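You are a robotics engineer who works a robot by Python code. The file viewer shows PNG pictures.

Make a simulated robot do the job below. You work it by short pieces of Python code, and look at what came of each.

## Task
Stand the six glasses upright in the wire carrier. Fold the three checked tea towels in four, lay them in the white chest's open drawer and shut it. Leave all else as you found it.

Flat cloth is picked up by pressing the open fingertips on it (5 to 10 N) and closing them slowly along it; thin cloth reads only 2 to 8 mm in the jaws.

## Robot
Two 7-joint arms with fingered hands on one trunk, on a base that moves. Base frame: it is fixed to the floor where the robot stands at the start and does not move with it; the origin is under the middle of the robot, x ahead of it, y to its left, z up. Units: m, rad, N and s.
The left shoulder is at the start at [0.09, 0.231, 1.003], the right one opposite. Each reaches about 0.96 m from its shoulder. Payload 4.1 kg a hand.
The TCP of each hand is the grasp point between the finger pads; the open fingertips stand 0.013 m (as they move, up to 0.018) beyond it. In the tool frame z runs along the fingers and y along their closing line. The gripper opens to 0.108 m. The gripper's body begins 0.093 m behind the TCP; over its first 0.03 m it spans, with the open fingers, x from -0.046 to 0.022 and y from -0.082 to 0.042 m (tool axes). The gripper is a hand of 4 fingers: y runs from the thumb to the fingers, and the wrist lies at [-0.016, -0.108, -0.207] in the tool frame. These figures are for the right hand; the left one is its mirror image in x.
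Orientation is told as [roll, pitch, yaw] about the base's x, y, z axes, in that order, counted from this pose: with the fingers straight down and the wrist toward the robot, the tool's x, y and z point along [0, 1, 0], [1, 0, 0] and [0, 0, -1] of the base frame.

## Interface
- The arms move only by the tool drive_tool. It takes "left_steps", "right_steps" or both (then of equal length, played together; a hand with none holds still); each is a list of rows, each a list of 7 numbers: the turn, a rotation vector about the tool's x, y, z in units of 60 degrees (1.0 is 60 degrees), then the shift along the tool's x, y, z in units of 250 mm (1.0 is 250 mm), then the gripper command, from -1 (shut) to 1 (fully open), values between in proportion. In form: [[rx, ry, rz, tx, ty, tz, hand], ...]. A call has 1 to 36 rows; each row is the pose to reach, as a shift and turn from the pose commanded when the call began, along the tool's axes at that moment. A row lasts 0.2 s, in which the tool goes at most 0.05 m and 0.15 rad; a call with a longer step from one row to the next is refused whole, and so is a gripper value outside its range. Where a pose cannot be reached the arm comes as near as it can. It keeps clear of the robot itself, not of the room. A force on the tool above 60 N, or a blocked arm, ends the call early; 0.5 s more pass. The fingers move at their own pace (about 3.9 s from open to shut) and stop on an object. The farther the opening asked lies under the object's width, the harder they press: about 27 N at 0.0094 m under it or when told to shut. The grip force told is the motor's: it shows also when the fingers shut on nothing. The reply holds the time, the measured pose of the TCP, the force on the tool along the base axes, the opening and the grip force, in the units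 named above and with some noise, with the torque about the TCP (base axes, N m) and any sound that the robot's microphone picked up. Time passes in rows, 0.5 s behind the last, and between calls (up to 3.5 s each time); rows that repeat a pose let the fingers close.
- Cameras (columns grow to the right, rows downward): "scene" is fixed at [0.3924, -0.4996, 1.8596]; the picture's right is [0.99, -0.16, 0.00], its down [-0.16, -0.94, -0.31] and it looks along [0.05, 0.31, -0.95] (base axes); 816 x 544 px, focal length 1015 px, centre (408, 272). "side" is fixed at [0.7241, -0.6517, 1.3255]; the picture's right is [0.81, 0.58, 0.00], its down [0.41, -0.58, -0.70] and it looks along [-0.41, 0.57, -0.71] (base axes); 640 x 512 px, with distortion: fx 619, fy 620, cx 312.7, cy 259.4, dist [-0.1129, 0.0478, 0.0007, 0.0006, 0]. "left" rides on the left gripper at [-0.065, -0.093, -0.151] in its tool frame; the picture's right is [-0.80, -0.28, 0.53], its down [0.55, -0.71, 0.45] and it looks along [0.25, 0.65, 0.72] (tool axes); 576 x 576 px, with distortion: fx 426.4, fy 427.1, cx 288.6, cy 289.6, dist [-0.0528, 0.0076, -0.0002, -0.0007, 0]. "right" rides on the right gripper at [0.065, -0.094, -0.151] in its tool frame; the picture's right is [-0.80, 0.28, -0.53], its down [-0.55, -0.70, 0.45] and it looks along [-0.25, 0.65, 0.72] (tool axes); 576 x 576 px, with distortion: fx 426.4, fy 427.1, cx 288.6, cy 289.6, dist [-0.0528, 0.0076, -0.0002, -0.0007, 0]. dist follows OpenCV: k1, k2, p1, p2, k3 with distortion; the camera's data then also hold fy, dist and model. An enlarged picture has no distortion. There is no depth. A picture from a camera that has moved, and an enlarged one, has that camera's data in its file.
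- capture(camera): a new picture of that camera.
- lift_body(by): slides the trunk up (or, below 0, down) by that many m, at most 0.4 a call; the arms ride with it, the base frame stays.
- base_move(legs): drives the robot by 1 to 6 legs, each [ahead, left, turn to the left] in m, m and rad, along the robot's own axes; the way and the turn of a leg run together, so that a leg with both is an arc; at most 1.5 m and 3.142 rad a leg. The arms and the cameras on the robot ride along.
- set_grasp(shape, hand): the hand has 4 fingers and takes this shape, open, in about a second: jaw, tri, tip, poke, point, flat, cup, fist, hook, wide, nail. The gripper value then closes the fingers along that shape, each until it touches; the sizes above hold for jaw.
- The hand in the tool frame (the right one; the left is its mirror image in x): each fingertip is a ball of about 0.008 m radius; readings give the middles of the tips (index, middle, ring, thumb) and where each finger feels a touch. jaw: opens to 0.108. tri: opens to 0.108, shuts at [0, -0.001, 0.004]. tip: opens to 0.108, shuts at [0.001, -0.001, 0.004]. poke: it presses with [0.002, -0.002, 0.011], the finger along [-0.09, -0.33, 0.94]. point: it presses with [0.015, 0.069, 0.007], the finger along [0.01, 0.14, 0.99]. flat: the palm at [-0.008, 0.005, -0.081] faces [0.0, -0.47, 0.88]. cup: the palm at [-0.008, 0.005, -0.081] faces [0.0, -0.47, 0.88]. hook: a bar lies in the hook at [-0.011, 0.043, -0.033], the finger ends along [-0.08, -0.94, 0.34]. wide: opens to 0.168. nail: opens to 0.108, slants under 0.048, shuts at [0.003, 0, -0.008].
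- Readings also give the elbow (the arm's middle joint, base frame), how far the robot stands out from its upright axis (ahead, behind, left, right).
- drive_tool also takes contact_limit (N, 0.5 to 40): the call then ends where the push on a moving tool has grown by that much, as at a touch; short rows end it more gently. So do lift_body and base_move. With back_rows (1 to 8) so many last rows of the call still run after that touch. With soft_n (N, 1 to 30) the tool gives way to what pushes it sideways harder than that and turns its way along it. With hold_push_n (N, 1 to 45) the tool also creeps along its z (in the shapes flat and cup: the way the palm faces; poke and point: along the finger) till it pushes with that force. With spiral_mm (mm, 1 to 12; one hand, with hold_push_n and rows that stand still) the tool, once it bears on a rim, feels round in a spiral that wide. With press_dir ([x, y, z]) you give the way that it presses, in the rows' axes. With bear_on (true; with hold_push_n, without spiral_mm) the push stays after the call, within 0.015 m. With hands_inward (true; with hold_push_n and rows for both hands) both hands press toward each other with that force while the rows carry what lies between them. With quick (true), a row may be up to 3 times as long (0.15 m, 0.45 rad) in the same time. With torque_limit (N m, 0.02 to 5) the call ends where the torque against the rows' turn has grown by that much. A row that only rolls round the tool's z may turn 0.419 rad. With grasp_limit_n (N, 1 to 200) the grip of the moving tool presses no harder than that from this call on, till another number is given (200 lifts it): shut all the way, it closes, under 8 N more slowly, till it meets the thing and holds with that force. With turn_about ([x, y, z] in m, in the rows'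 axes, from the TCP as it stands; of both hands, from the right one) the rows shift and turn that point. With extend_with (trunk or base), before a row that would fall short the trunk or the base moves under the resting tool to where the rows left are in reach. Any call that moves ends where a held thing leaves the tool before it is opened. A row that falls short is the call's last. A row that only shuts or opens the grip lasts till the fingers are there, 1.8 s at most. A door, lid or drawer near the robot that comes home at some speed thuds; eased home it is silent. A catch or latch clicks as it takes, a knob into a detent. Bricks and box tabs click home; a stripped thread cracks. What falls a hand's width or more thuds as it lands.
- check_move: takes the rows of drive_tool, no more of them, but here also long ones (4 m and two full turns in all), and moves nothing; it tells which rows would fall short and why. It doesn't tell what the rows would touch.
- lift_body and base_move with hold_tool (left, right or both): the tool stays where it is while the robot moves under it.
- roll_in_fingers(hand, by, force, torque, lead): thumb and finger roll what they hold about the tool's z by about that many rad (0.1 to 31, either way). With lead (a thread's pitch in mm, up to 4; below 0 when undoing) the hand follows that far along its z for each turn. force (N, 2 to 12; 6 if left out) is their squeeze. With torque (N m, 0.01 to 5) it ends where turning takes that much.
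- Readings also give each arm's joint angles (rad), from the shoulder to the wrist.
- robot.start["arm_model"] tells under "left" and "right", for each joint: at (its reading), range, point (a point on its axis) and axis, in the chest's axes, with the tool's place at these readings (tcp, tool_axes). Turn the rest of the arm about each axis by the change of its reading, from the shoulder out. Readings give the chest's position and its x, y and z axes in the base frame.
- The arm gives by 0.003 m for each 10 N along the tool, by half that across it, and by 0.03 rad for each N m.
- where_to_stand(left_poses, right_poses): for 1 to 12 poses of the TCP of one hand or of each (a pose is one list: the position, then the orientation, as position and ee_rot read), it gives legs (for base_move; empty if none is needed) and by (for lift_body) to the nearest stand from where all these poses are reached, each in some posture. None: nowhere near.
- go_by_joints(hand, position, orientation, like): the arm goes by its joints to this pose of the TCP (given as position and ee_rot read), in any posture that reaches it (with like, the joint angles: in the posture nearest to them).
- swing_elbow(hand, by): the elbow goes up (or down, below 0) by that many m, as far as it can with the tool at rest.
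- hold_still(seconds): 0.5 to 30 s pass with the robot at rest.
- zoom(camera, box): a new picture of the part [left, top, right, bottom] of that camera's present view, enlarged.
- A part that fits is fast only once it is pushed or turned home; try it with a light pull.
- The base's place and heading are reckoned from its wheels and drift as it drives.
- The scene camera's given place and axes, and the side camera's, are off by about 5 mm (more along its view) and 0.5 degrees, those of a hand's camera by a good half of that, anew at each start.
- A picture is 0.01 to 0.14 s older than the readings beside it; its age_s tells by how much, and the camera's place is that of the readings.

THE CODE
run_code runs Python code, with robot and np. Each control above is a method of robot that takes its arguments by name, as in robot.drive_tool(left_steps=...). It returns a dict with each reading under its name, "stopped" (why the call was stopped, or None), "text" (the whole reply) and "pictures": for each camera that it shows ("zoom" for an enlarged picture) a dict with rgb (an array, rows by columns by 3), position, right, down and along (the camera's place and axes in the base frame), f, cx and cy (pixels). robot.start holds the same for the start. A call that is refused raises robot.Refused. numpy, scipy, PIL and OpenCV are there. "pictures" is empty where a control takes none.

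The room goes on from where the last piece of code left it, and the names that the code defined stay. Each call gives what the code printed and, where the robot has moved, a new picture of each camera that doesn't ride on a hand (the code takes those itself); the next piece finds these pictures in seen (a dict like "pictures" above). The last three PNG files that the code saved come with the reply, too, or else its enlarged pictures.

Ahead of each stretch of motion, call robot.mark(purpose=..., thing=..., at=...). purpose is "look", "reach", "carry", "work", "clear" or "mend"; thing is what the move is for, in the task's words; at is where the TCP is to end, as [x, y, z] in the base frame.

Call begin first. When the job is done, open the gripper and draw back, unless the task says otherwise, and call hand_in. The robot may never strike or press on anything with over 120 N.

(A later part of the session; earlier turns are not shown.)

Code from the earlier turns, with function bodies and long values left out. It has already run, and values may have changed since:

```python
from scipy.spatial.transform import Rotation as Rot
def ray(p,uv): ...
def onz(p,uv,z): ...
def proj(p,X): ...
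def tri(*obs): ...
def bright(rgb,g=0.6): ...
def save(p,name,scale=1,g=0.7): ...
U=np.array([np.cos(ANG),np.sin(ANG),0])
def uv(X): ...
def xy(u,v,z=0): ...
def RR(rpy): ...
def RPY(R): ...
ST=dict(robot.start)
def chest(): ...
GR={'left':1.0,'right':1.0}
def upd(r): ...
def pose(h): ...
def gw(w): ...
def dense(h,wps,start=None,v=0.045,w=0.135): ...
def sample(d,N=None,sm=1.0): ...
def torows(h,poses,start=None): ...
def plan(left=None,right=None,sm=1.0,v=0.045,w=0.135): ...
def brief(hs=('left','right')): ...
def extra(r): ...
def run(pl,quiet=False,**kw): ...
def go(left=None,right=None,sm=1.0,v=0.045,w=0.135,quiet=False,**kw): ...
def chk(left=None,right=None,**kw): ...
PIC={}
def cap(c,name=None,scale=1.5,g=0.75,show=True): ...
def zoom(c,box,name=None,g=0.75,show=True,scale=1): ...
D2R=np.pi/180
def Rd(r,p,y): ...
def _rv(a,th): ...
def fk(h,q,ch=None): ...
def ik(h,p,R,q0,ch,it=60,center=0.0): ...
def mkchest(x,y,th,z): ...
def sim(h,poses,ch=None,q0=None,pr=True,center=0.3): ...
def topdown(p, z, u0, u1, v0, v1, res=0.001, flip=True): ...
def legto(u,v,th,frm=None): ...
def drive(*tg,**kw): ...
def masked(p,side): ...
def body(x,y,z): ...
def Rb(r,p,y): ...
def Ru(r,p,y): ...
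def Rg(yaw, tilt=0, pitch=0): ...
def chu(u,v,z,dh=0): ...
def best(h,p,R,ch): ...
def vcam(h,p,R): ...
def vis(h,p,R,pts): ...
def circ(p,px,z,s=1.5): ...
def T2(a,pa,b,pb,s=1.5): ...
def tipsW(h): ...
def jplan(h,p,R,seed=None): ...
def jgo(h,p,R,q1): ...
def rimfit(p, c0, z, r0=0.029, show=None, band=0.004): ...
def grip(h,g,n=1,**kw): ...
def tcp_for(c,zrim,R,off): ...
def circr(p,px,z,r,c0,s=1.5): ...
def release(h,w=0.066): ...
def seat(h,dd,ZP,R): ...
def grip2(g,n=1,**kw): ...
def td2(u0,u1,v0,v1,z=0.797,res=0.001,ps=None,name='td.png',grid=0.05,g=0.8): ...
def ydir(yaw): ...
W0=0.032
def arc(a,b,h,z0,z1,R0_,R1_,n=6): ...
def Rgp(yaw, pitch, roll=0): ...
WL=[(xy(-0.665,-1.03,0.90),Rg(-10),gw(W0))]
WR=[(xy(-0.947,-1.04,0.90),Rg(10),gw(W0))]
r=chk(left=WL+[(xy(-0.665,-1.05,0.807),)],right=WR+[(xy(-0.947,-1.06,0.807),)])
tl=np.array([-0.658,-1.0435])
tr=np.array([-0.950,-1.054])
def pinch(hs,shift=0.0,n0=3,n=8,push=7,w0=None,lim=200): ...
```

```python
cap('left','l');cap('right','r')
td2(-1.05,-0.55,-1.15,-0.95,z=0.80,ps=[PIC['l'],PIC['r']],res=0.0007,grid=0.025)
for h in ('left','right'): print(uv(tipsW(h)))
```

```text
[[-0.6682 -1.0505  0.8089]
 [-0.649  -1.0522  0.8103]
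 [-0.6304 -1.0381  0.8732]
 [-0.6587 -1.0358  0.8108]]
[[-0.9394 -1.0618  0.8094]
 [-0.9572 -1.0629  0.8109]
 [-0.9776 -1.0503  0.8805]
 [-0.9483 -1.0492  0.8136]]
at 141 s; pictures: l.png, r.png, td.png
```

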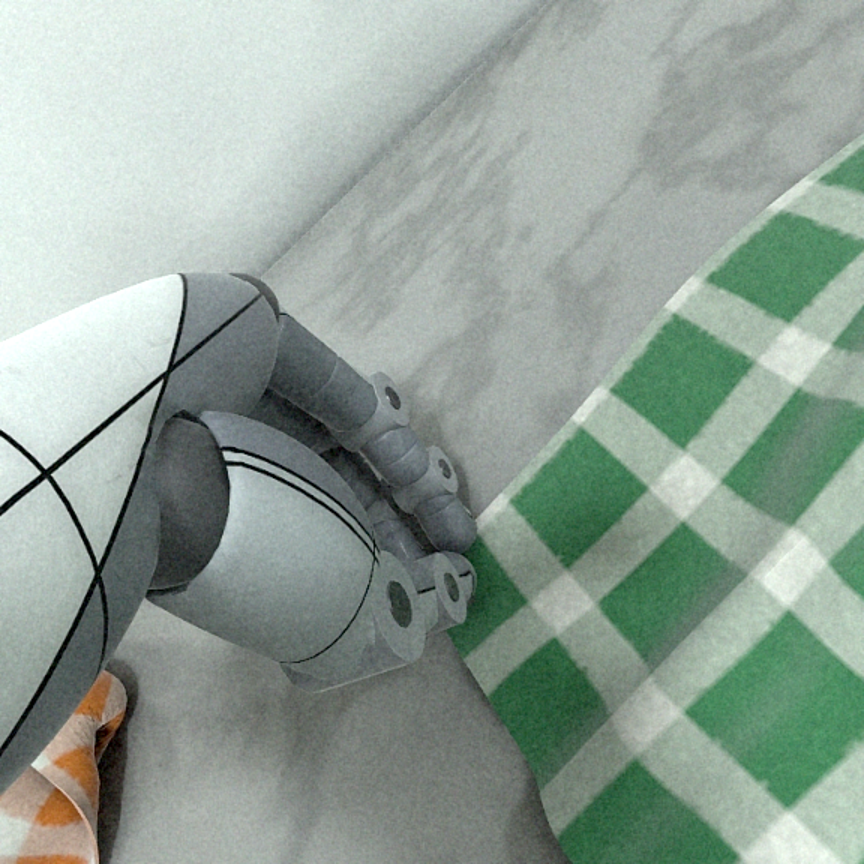

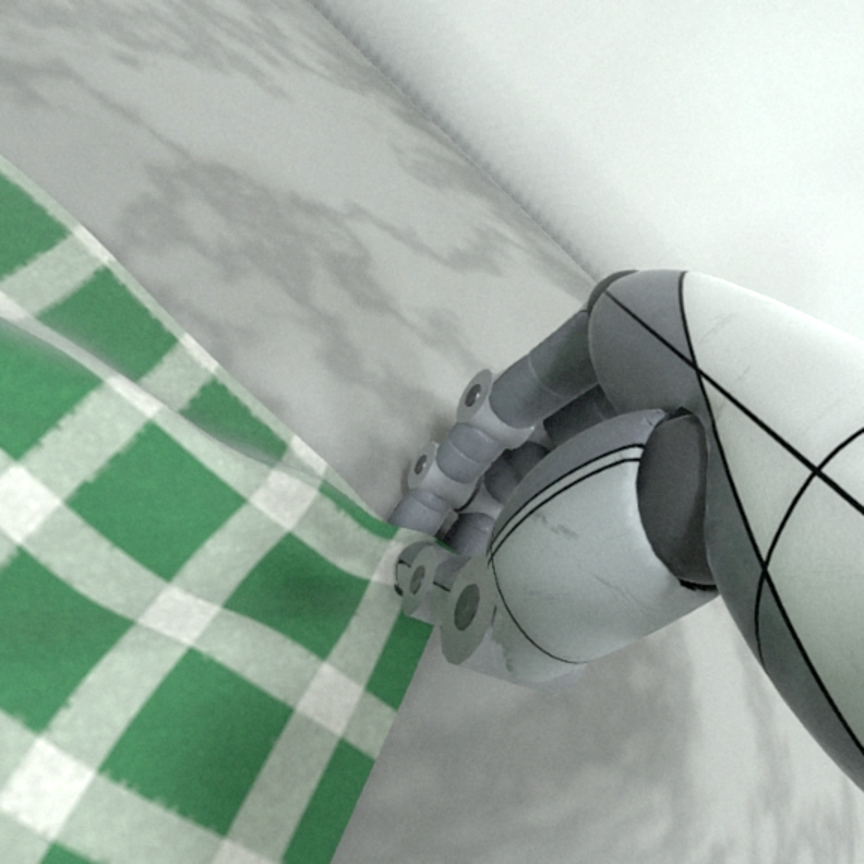

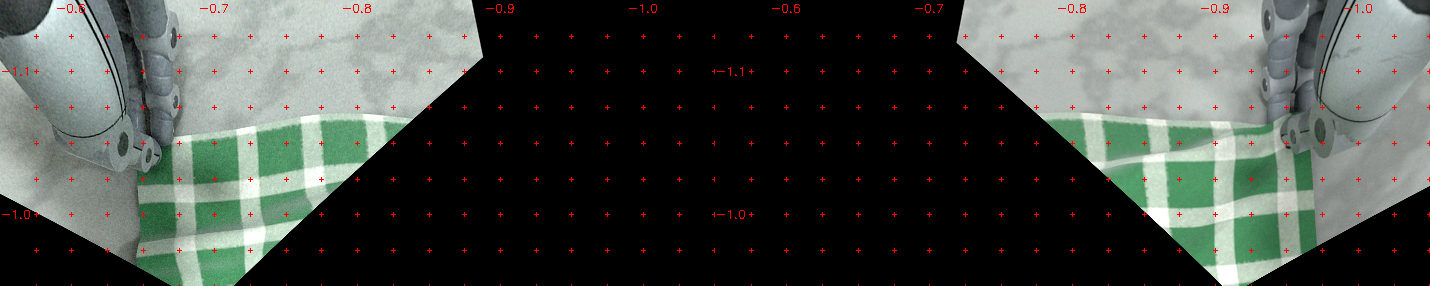

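```python
robot.mark(purpose='mend',thing='green tea towel, left corner',at=list(map(float,xy(-0.663,-1.02,0.81))))
tl=np.array([-0.663,-1.021])
go(left=[(xy(-0.660,-1.035,0.826),Rg(-10,0,2),gw(0.036),0.012),(xy(*tl,0.826),Rg(-10,0,4),None,0.006),(xy(*tl,0.813),None,None,0.008)])
def press(hs,n=4,push=8):
    r=upd(robot.drive_tool(**{h+'_steps':[[0,0,0,0,0,0,GR[h]]]*n for h in hs},hold_push_n=push));extra(r);brief(hs)
    for h in hs: print(uv(tipsW(h)).round(4).tolist())
press(('left',))
zoom('left',(220,280,420,480),'l',scale=1.5)
```

```text
>> left_touch: [-, -, -, [-0.0027, -0.0299, 0.0135]]
  >> left joints allow a turn about the tool's z of: [0.524, -1.571]
t=143.2 stopped=None base=[-0.4846, -0.7003, -0.877] chestz=1.2749
 left: xyz=[0.1299, -1.2102, 0.815] uv=[-0.6633, -1.0206, 0.815] rpy=[-0.002, -0.066, -1.061] F=[1.6, 0.9, 4.8] w=0.036 gf=0.0 q=[0.876, 0.559, -1.155, 1.262, 0.482, -0.799, 0.969] elbow=[-0.44, -0.62, 1.08]
  >> left_mean force: [1.85, 1.22, 7.4]
  >> left_touch: [-, -, -, [-0.0025, -0.0297, 0.0131]]
  >> right_mean force: [-0.59, 0.18, 3.12]
  >> left joints allow a turn about the tool's z of: [0.524, -1.571]
t=144.4 stopped=None base=[-0.4846, -0.7004, -0.877] chestz=1.2749
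 left: xyz=[0.13, -1.2109, 0.8152] uv=[-0.6636, -1.0212, 0.8152] rpy=[-0.002, -0.065, -1.061] F=[1.9, 1.8, 9.1] w=0.036 gf=0.0 q=[0.88, 0.557, -1.155, 1.257, 0.489, -0.798, 0.963] elbow=[-0.44, -0.62, 1.08]
[[-0.6771, -1.046, 0.8124], [-0.6591, -1.0489, 0.813], [-0.6348, -1.0156, 0.8742], [-0.6568, -0.9963, 0.8108]]
at 144 s; pictures: scene, side, l.png
```

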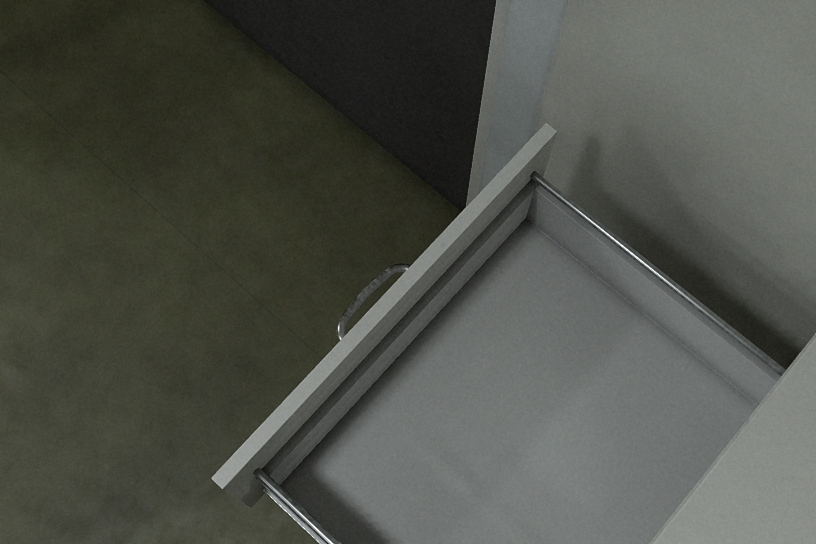

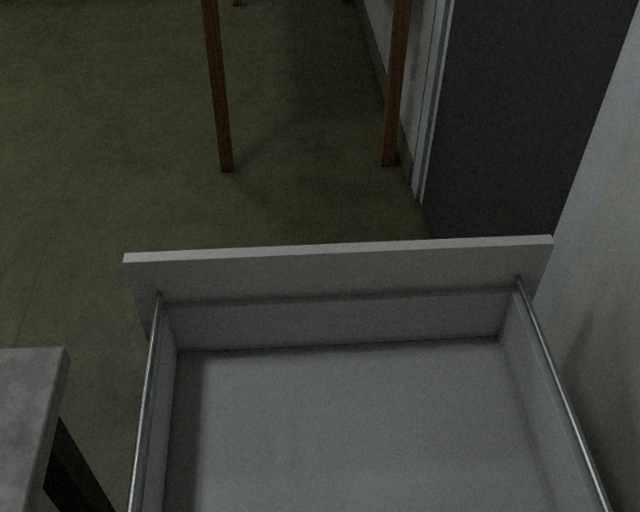

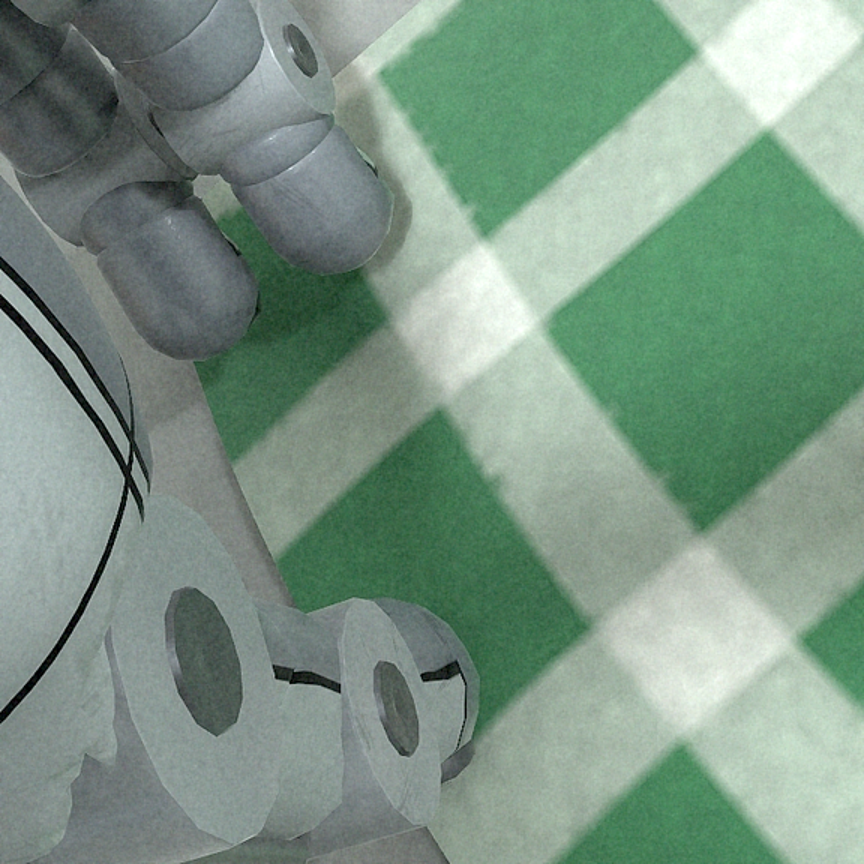

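```python
go(left=[(xy(-0.666,-1.026,0.8115),Rg(-10,0,-1),None,0.004)],quiet=True)
press(('left',),3)
def close_on(hs,n=8,push=8,shift=0.0,lim=200):
    args={}
    for h in hs:
        g0=GR[h];s=shift[h] if isinstance(shift,dict) else shift
        rows=[[0,0,0,0,s*k/n/0.25,0,float(g0+(-1-g0)*k/n)] for k in range(1,n+1)]
        args[h+'_steps']=rows+[rows[-1]]
    kw=dict(hold_push_n=push) if push else {}
    r=upd(robot.drive_tool(**args,grasp_limit_n=lim,**kw));extra(r)
    for h in hs: GR[h]=-1
    brief(hs)
    for h in hs: print(ST[h+'_fingertips'])
    return r
zoom('left',(220,280,420,480),'l0',scale=1.5)
close_on(('left',))
zoom('left',(220,280,420,480),'l',scale=1.5)
```

```text
>> left joints allow a turn about the tool's z of: [0.524, -1.222]
  >> left_mean force: [-0.18, 2.86, 9.06]
  >> right_mean force: [-0.89, 0.3, 2.96]
  >> left joints allow a turn about the tool's z of: [0.524, -1.222]
t=146.6 stopped=None base=[-0.4846, -0.7004, -0.877] chestz=1.2748
 left: xyz=[0.1315, -1.2167, 0.8134] uv=[-0.6661, -1.0266, 0.8134] rpy=[-0.004, 0.002, -1.065] F=[-1.2, 3.2, 8.9] w=0.037 gf=0.0 q=[0.93, 0.529, -1.175, 1.19, 0.614, -0.819, 0.887] elbow=[-0.46, -0.63, 1.09]
[[-0.6796, -1.0479, 0.8094], [-0.6624, -1.0543, 0.8097], [-0.6379, -1.0251, 0.8729], [-0.6591, -1.0016, 0.8102]]
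  >> left_mean force: [0.93, -0.33, 7.6]
  >> right_mean force: [-0.69, 0.67, 3.23]
  >> left joints allow a turn about the tool's z of: [0.524, -1.222]
t=149.3 stopped=None base=[-0.4847, -0.7004, -0.877] chestz=1.2749
 left: xyz=[0.1306, -1.2178, 0.8127] uv=[-0.6675, -1.0269, 0.8127] rpy=[-0.005, 0.004, -1.065] F=[0.9, -0.9, 9.6] w=0.0043 gf=27.4 q=[0.93, 0.527, -1.173, 1.185, 0.62, -0.819, 0.883] elbow=[-0.46, -0.64, 1.09]
[[-0.0068, 0.0087, 0.0034], [0.0093, 0.0027, 0.0], [0.0276, -0.0037, -0.0708], [-0.003, -0.0055, 0.0009]]
at 149 s; pictures: scene, side, l0.png, l.png
```

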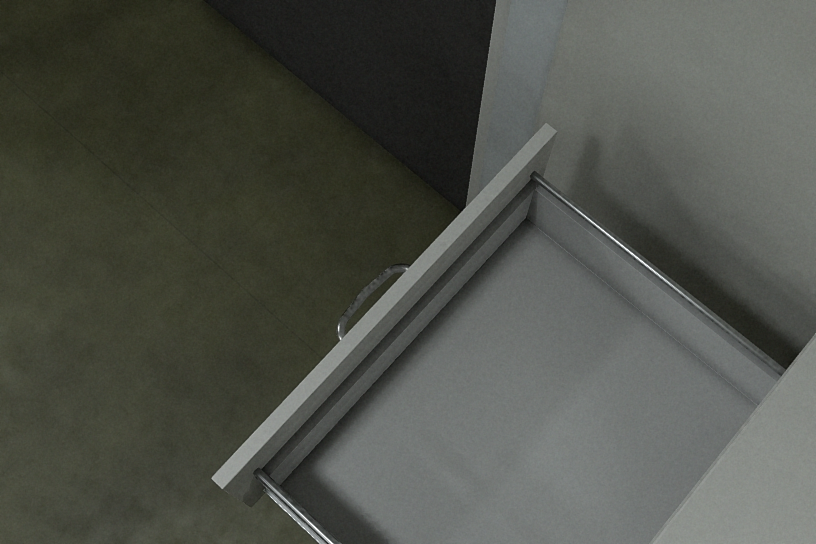

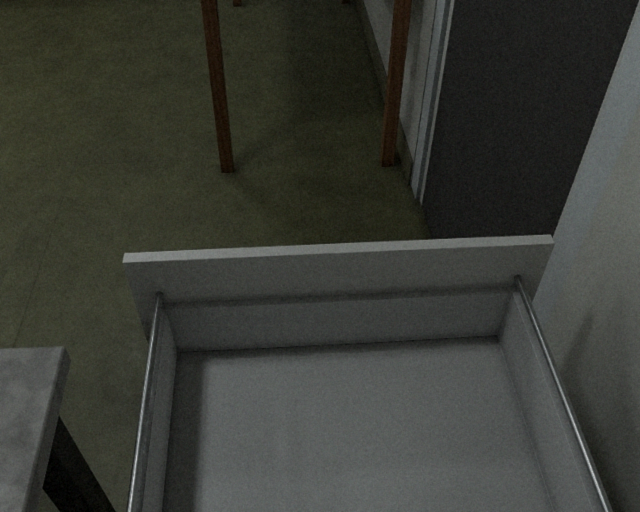

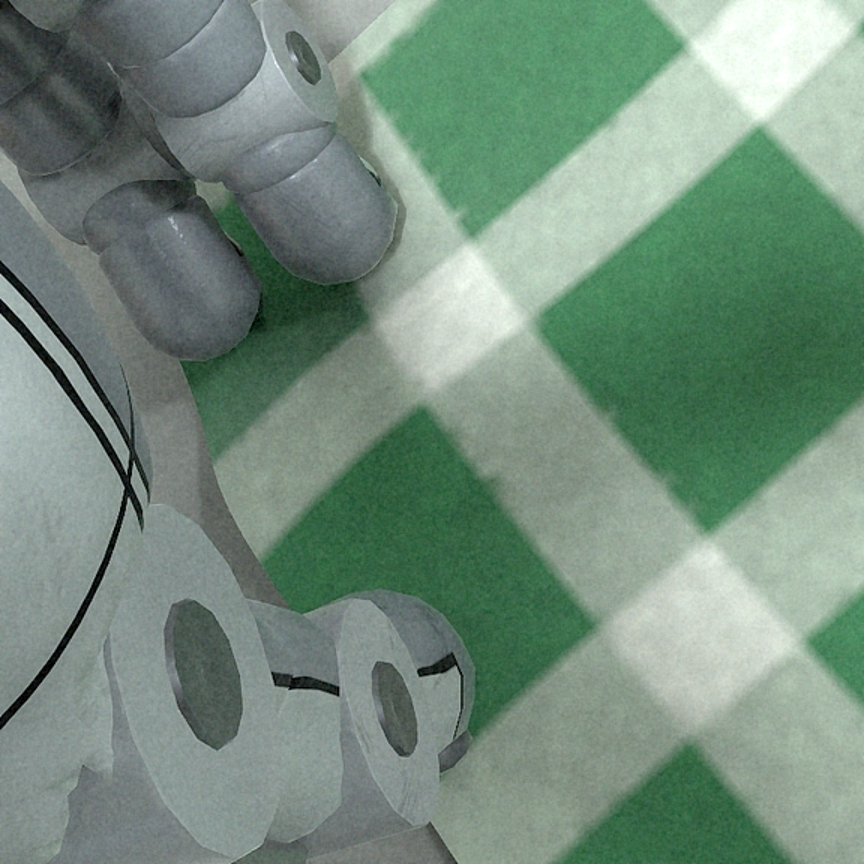

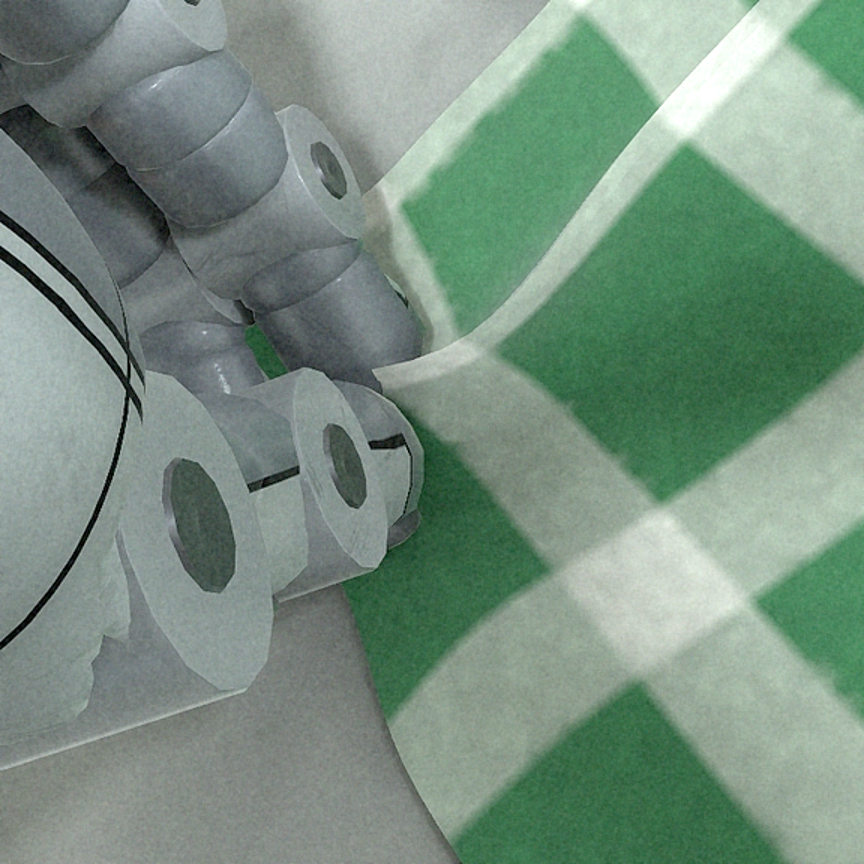

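```python
robot.mark(purpose='work',thing='green tea towel, first fold',at=list(map(float,xy(-0.67,-0.645,0.825))))
grip('right',-1,1,grasp_limit_n=200);brief(('right',));print(ST['right_fingertips'])
pl,_=pose('left');pr,_=pose('right')
go(left=[(pl+xy(0,0.005,0.02),None,None,0.012),(pl+xy(-0.002,0.04,0.06),None,None,0.02)],right=[(pr+xy(0,0.005,0.02),None,None,0.012),(pr+xy(0.002,0.05,0.06),None,None,0.02)])
cap('left','l');cap('right','r')
```

```text
>> left_mean force: [1.14, -0.55, 9.98]
  >> right_mean force: [-0.27, 1.6, 3.07]
  >> right joints allow a turn about the tool's z of: [1.047, -0.698]
t=150.3 stopped=None base=[-0.4846, -0.7003, -0.877] chestz=1.2748
 right: xyz=[-0.0724, -1.4146, 0.8134] uv=[-0.9492, -1.0514, 0.8134] rpy=[-0.002, -0.005, -0.71] F=[0.2, 2.4, 3.0] w=0.0036 gf=27.4 q=[0.883, 0.396, -0.939, 1.044, 0.541, -0.867, 0.7] elbow=[-1.13, -0.64, 1.07]
[[0.005, 0.0087, 0.0044], [-0.0142, 0.001, -0.0002], [-0.0269, -0.0064, -0.0664], [0.0027, -0.0048, 0.0015]]
  >> left joints allow a turn about the tool's z of: [1.571, -1.745]
  >> right joints allow a turn about the tool's z of: [1.745, -1.396]
t=152.3 stopped=None base=[-0.4846, -0.7004, -0.877] chestz=1.2747
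 left: xyz=[0.1045, -1.1863, 0.8674] uv=[-0.6679, -0.986, 0.8674] rpy=[0.0, 0.012, -1.065] F=[-0.7, 0.1, -1.3] w=0.0 gf=27.2 q=[0.906, 0.654, -1.124, 1.506, 0.586, -1.012, 0.969] elbow=[-0.41, -0.62, 1.11]
 right: xyz=[-0.1028, -1.3754, 0.8722] uv=[-0.948, -1.0018, 0.8722] rpy=[-0.003, -0.003, -0.71] F=[1.3, -0.1, -0.5] w=0.0012 gf=27.2 q=[0.808, 0.522, -0.883, 1.442, 0.487, -1.114, 0.799] elbow=[-1.18, -0.62, 1.06]
at 153 s; pictures: scene, side, l.png, r.png
```

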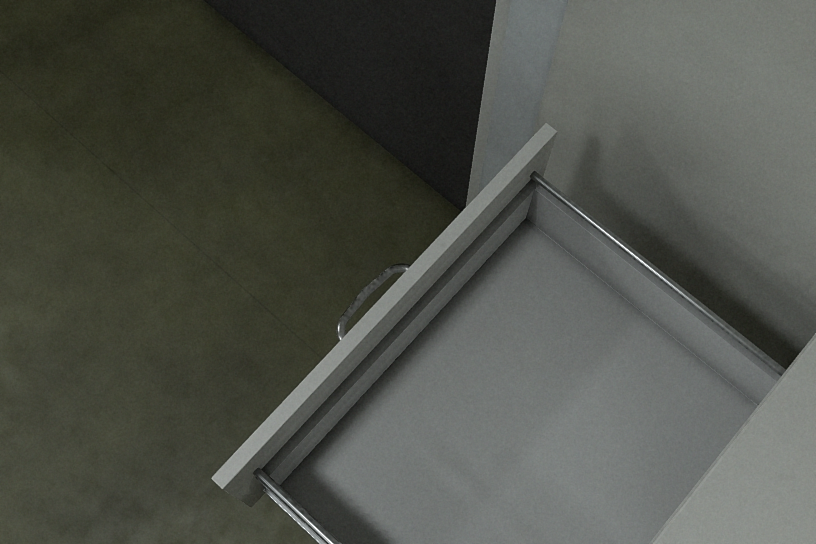

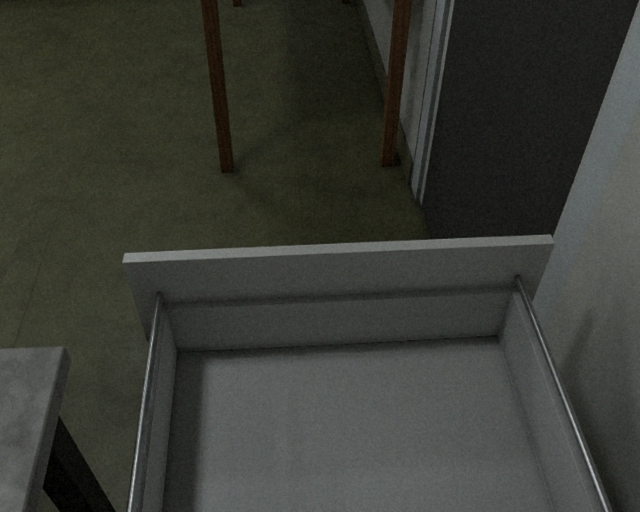

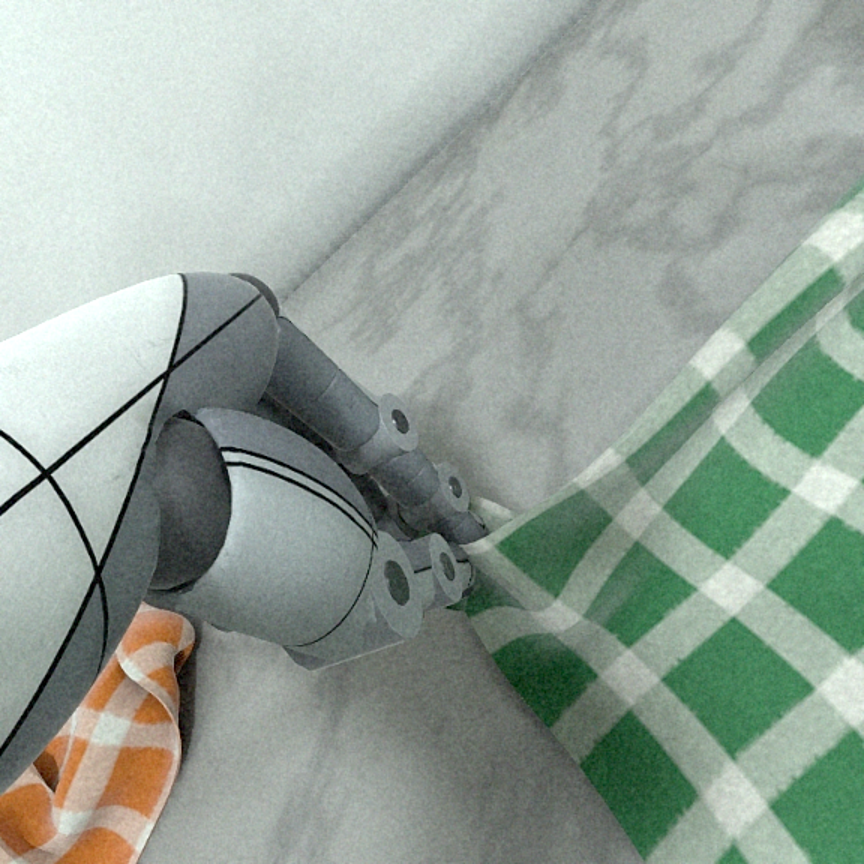

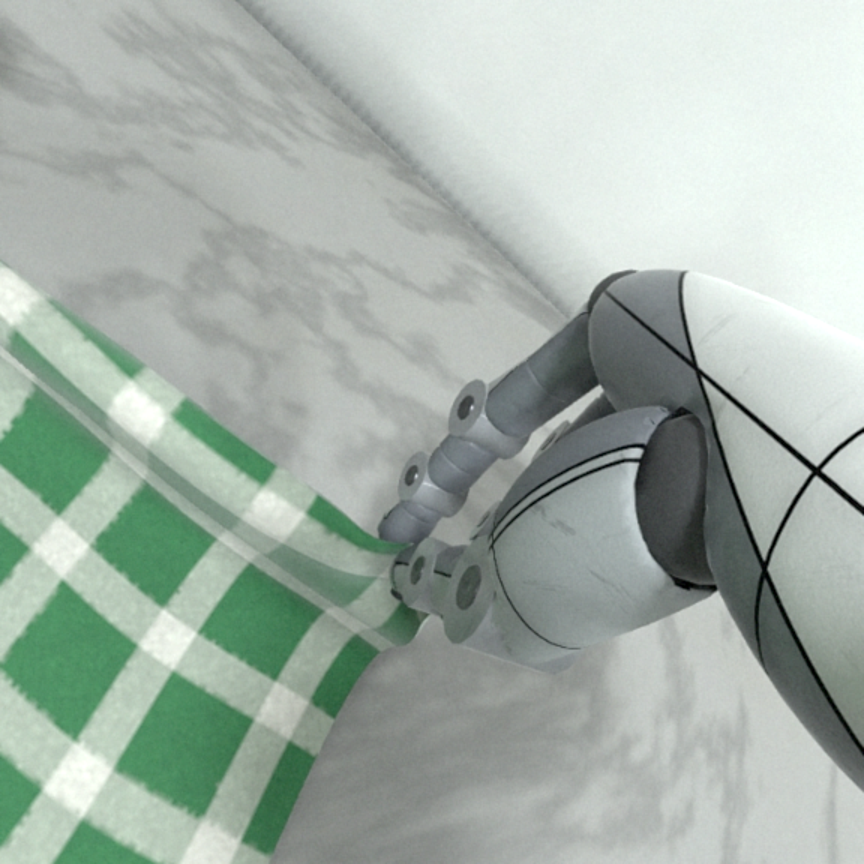

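```python
def foldpath(u0,u1,pts,yaw):
    out=[]
    for (v,z,pt),t in zip(pts,np.linspace(0,1,len(pts)+1)[1:]): out.append((xy(u0+(u1-u0)*t,v,z),Rgp(yaw,pt),None,0.032))
    return out
WL=foldpath(-0.668,-0.677,[(-0.92,0.94,0),(-0.845,0.975,0),(-0.77,0.945,3),(-0.69,0.875,6)],-10)
WR=foldpath(-0.948,-0.956,[(-0.93,0.952,0),(-0.85,0.99,0),(-0.77,0.957,3),(-0.685,0.88,6)],10)
r=chk(left=WL,right=WR)
if 'would fall short' not in r['text']:
    go(left=WL,right=WR);cap('left','l');cap('right','r')
    td2(-1.05,-0.55,-0.95,-0.5,z=0.80,ps=[PIC['l'],PIC['r']],res=0.0008)
```

```text
rows 14 every row is in reach
left fingertips at the last pose, as now bent (base frame): [[-0.095, -0.975, 0.87], [-0.08, -0.961, 0.873], [-0.073, -0.941, 0.946], [-0.093, -0.965, 0.874]]
right fingertips at the last pose, as now bent (base frame): [[-0.296, -1.132, 0.876], [-0.317, -1.146, 0.879], [-0.335, -1.146, 0.95], [-0.31, -1.131, 0.878]]
  >> left joints allow a turn about the tool's z of: [1.745, -0.698]
  >> right joints allow a turn about the tool's z of: [1.222, -5.585]
t=156.3 stopped=None base=[-0.4846, -0.7004, -0.877] chestz=1.2744
 left: xyz=[-0.0899, -0.9632, 0.8748] uv=[-0.6778, -0.6902, 0.8748] rpy=[0.023, -0.101, -1.059] F=[0.0, -0.7, -0.6] w=0.0 gf=27.3 q=[0.483, 0.864, -1.307, 2.384, -0.082, -1.454, 1.384] elbow=[-0.32, -0.48, 1.05]
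 right: xyz=[-0.3089, -1.1342, 0.8794] uv=[-0.9556, -0.6846, 0.8794] rpy=[-0.019, -0.103, -0.716] F=[0.7, 1.3, 1.0] w=0.0012 gf=26.8 q=[0.267, 0.747, -1.073, 2.403, -0.117, -1.497, 1.147] elbow=[-1.29, -0.43, 0.99]
at 157 s; pictures: scene, side, l.png, r.png, td.png
```

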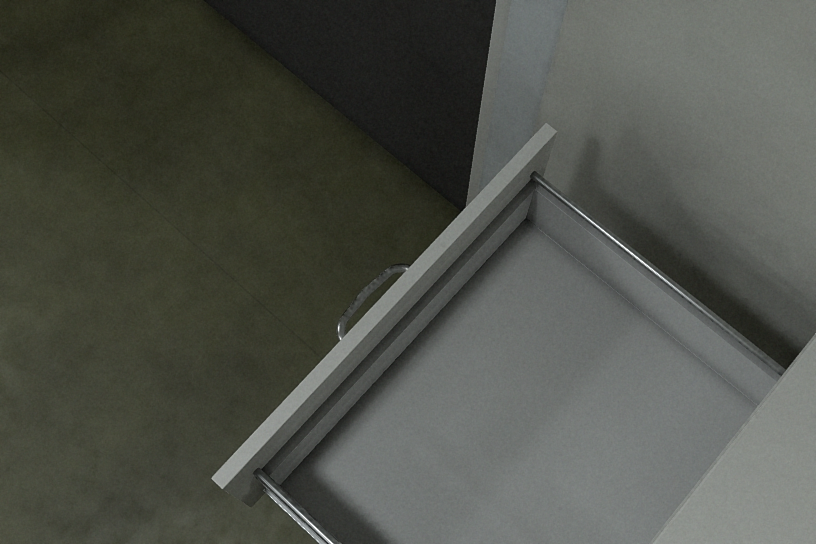

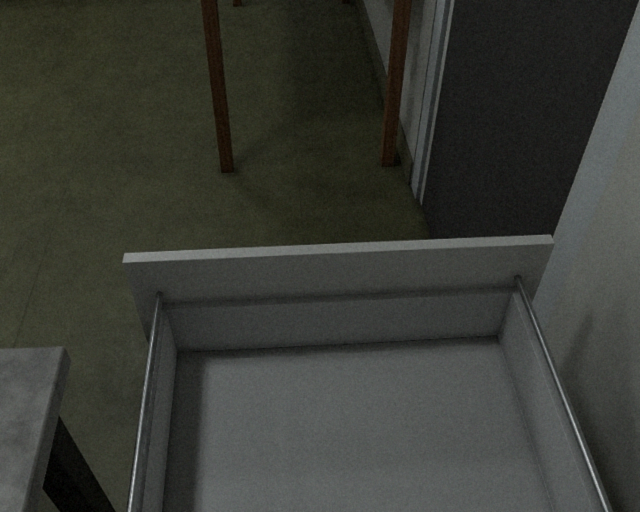

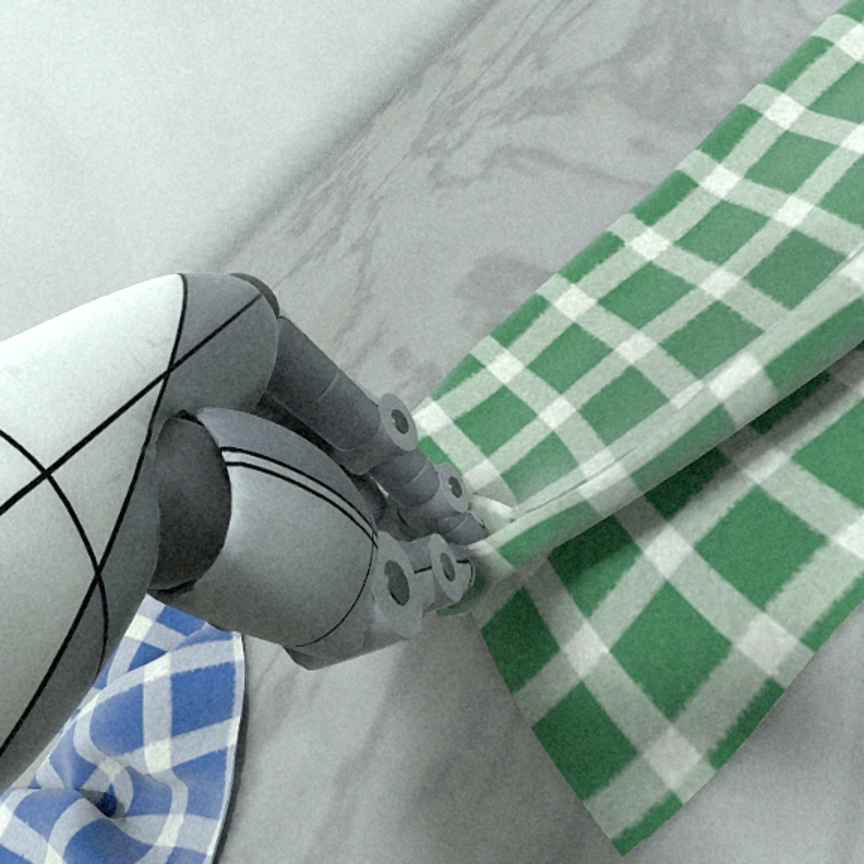

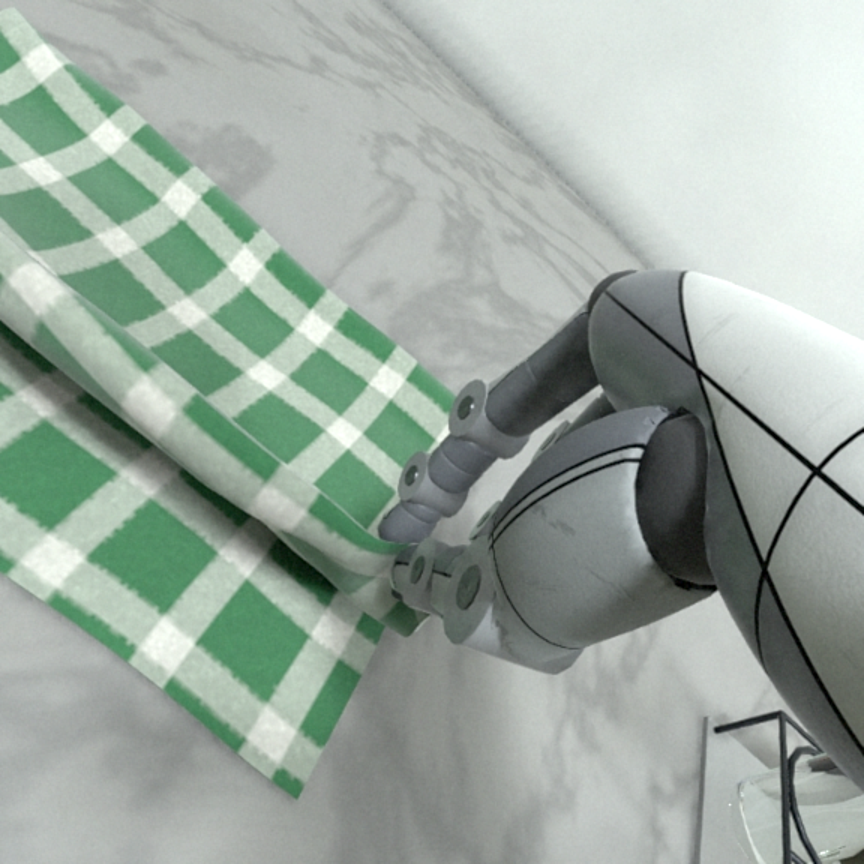

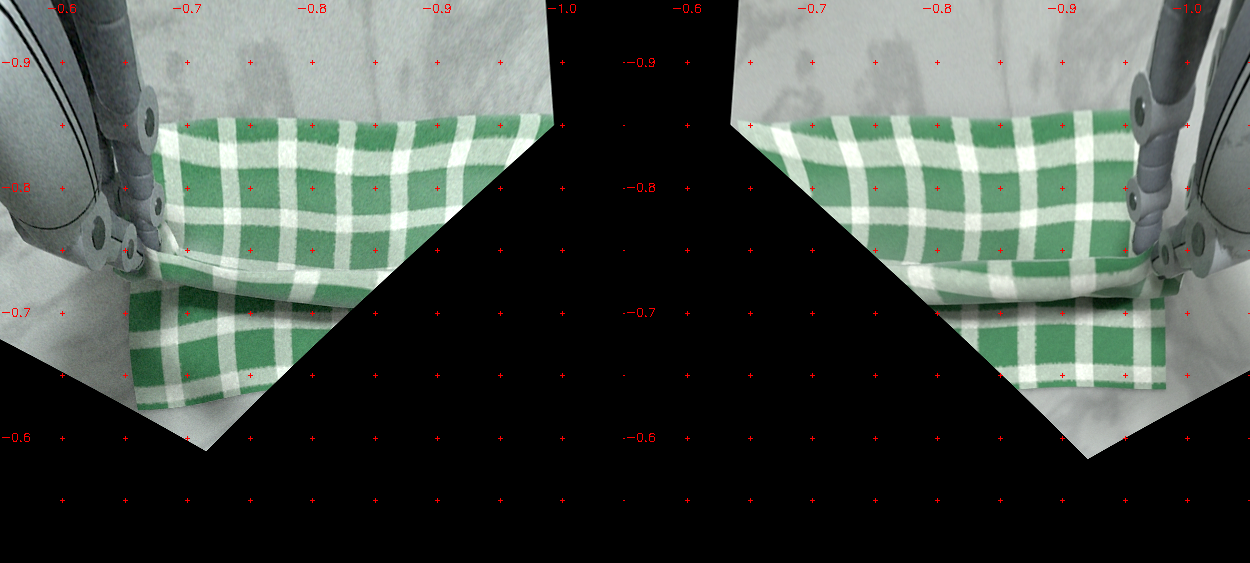

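```python
go(left=[(xy(-0.680,-0.672,0.826),Rgp(-10,14),None,0.02)],right=[(xy(-0.962,-0.674,0.826),Rgp(10,14),None,0.02)],quiet=True)
robot.mark(purpose='clear',thing='green tea towel',at=list(map(float,xy(-0.68,-0.66,0.9))))
grip2(gw(0.035),1)
cap('left','l0')
WL=[(xy(-0.680,-0.662,0.86),None,None,0.02),(xy(-0.67,-0.665,0.91),Rgp(-20,10),None,0.03)];WR=[(xy(-0.962,-0.664,0.86),None,None,0.02),(xy(-0.97,-0.667,0.91),Rgp(20,10),None,0.03)]
r=chk(left=WL,right=WR)
go(left=WL,right=WR);cap('left','l');cap('right','r')
```

```text
>> left joints allow a turn about the tool's z of: [2.094, -1.571]
  >> right joints allow a turn about the tool's z of: [1.571, -2.094]
  >> left_mean force: [-0.14, -0.23, 0.68]
  >> right_mean force: [1.84, -0.51, 1.26]
  >> left joints allow a turn about the tool's z of: [2.094, -1.571]
  >> right joints allow a turn about the tool's z of: [1.571, -2.094]
rows 5 every row is in reach
left fingertips at the last pose, as now bent (base frame): [[-0.1, -0.966, 0.91], [-0.083, -0.96, 0.91], [-0.083, -0.915, 0.97], [-0.106, -0.914, 0.903]]
right fingertips at the last pose, as now bent (base frame): [[-0.305, -1.134, 0.91], [-0.314, -1.15, 0.911], [-0.359, -1.14, 0.969], [-0.354, -1.118, 0.903]]
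  >> left joints allow a turn about the tool's z of: [1.745, -1.396]
  >> right joints allow a turn about the tool's z of: [1.222, 0.0]
t=161.8 stopped=None base=[-0.4847, -0.7004, -0.877] chestz=1.2752
 left: xyz=[-0.0993, -0.9391, 0.9097] uv=[-0.6699, -0.6656, 0.9097] rpy=[0.059, -0.169, -1.243] F=[1.0, 0.4, -1.6] w=0.0355 gf=0.0 q=[0.478, 0.983, -1.351, 2.51, -0.159, -1.354, 1.288] elbow=[-0.29, -0.47, 1.08]
 right: xyz=[-0.331, -1.1301, 0.9099] uv=[-0.9701, -0.6675, 0.9099] rpy=[-0.058, -0.164, -0.534] F=[1.1, 0.1, 0.2] w=0.0358 gf=0.0 q=[-0.028, 0.529, -0.726, 2.512, -0.091, -1.435, 0.553] elbow=[-1.23, -0.33, 0.93]
at 162 s; pictures: scene, side, l0.png, l.png, r.png
```

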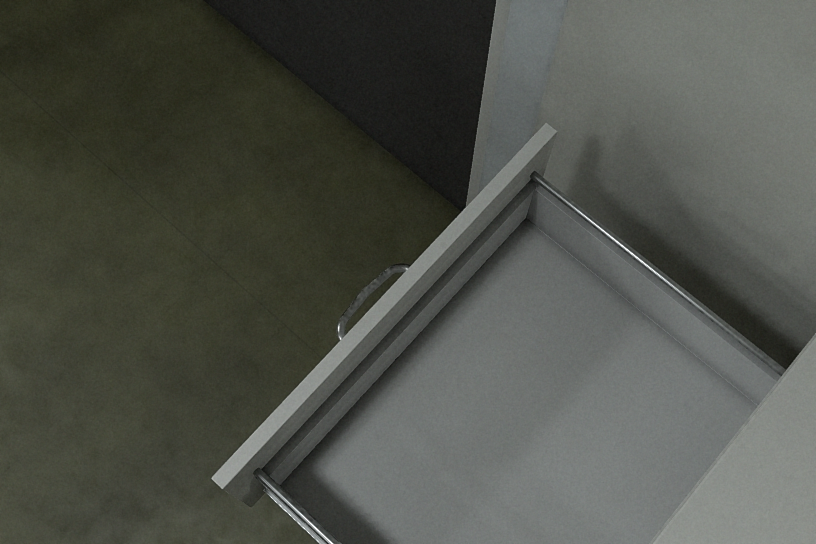

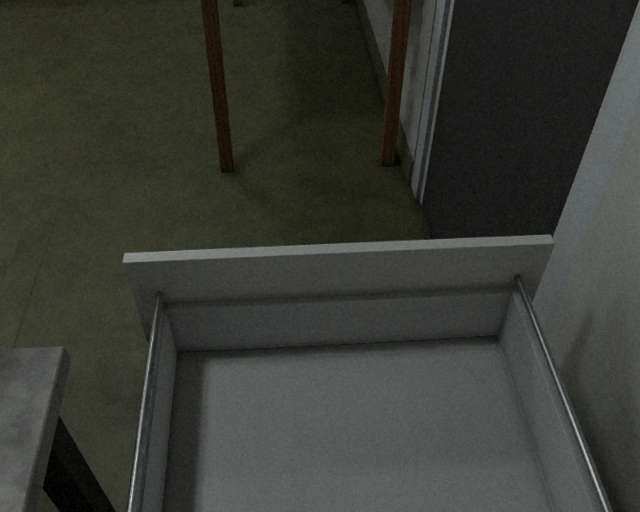

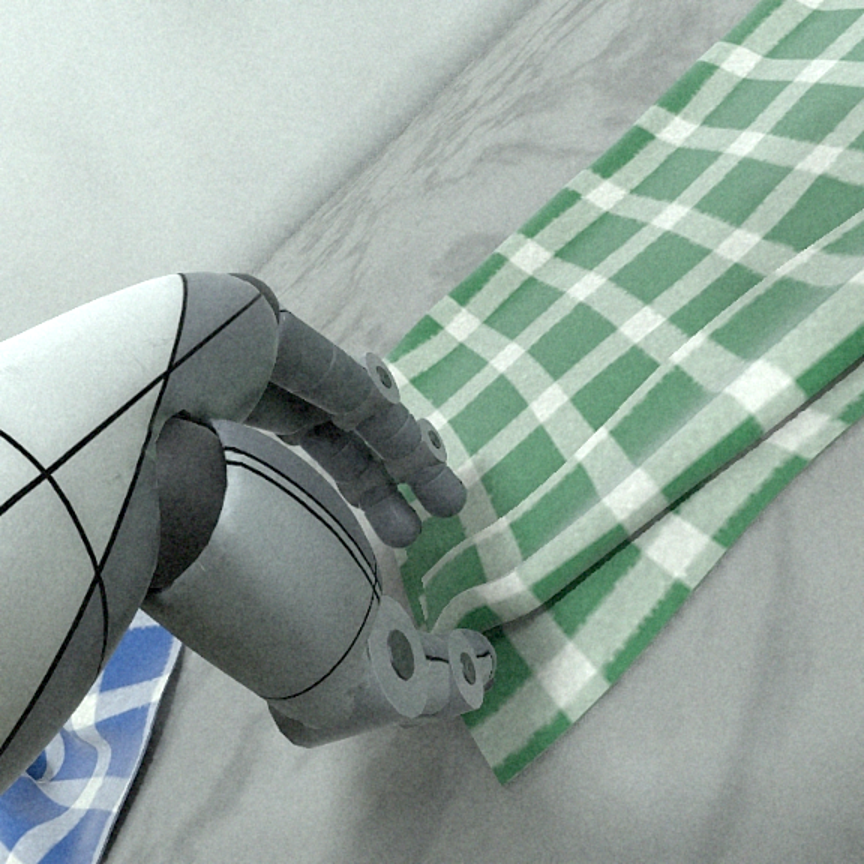

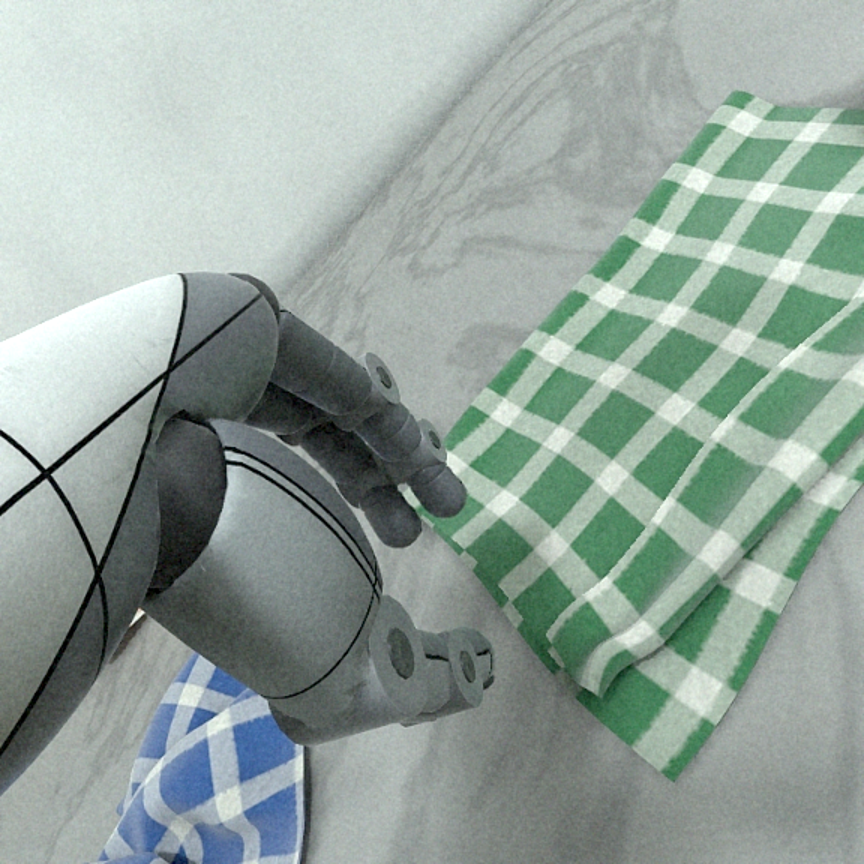

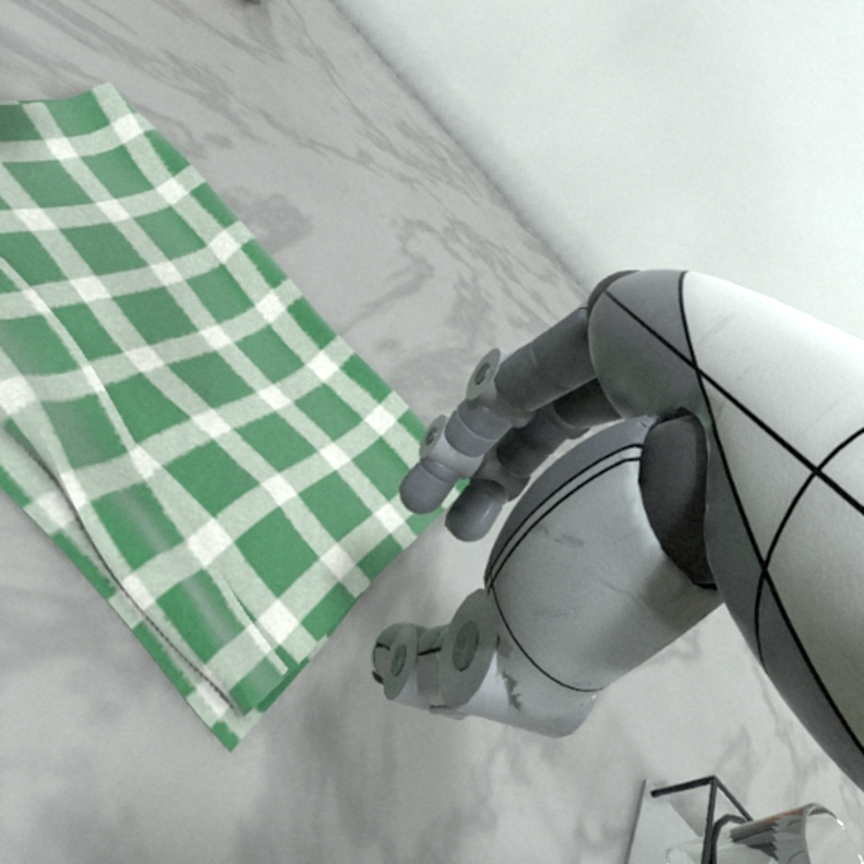

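```python
td2(-1.05,-0.6,-0.92,-0.56,z=0.805,ps=[PIC['l'],PIC['r']],res=0.0006,grid=0.02)
zoom('left',(340,330,500,530),'lz',scale=1.5);zoom('right',(0,250,260,510),'rz',scale=1.5)
```

```text
at 162 s; pictures: td.png, lz.png, rz.png
```

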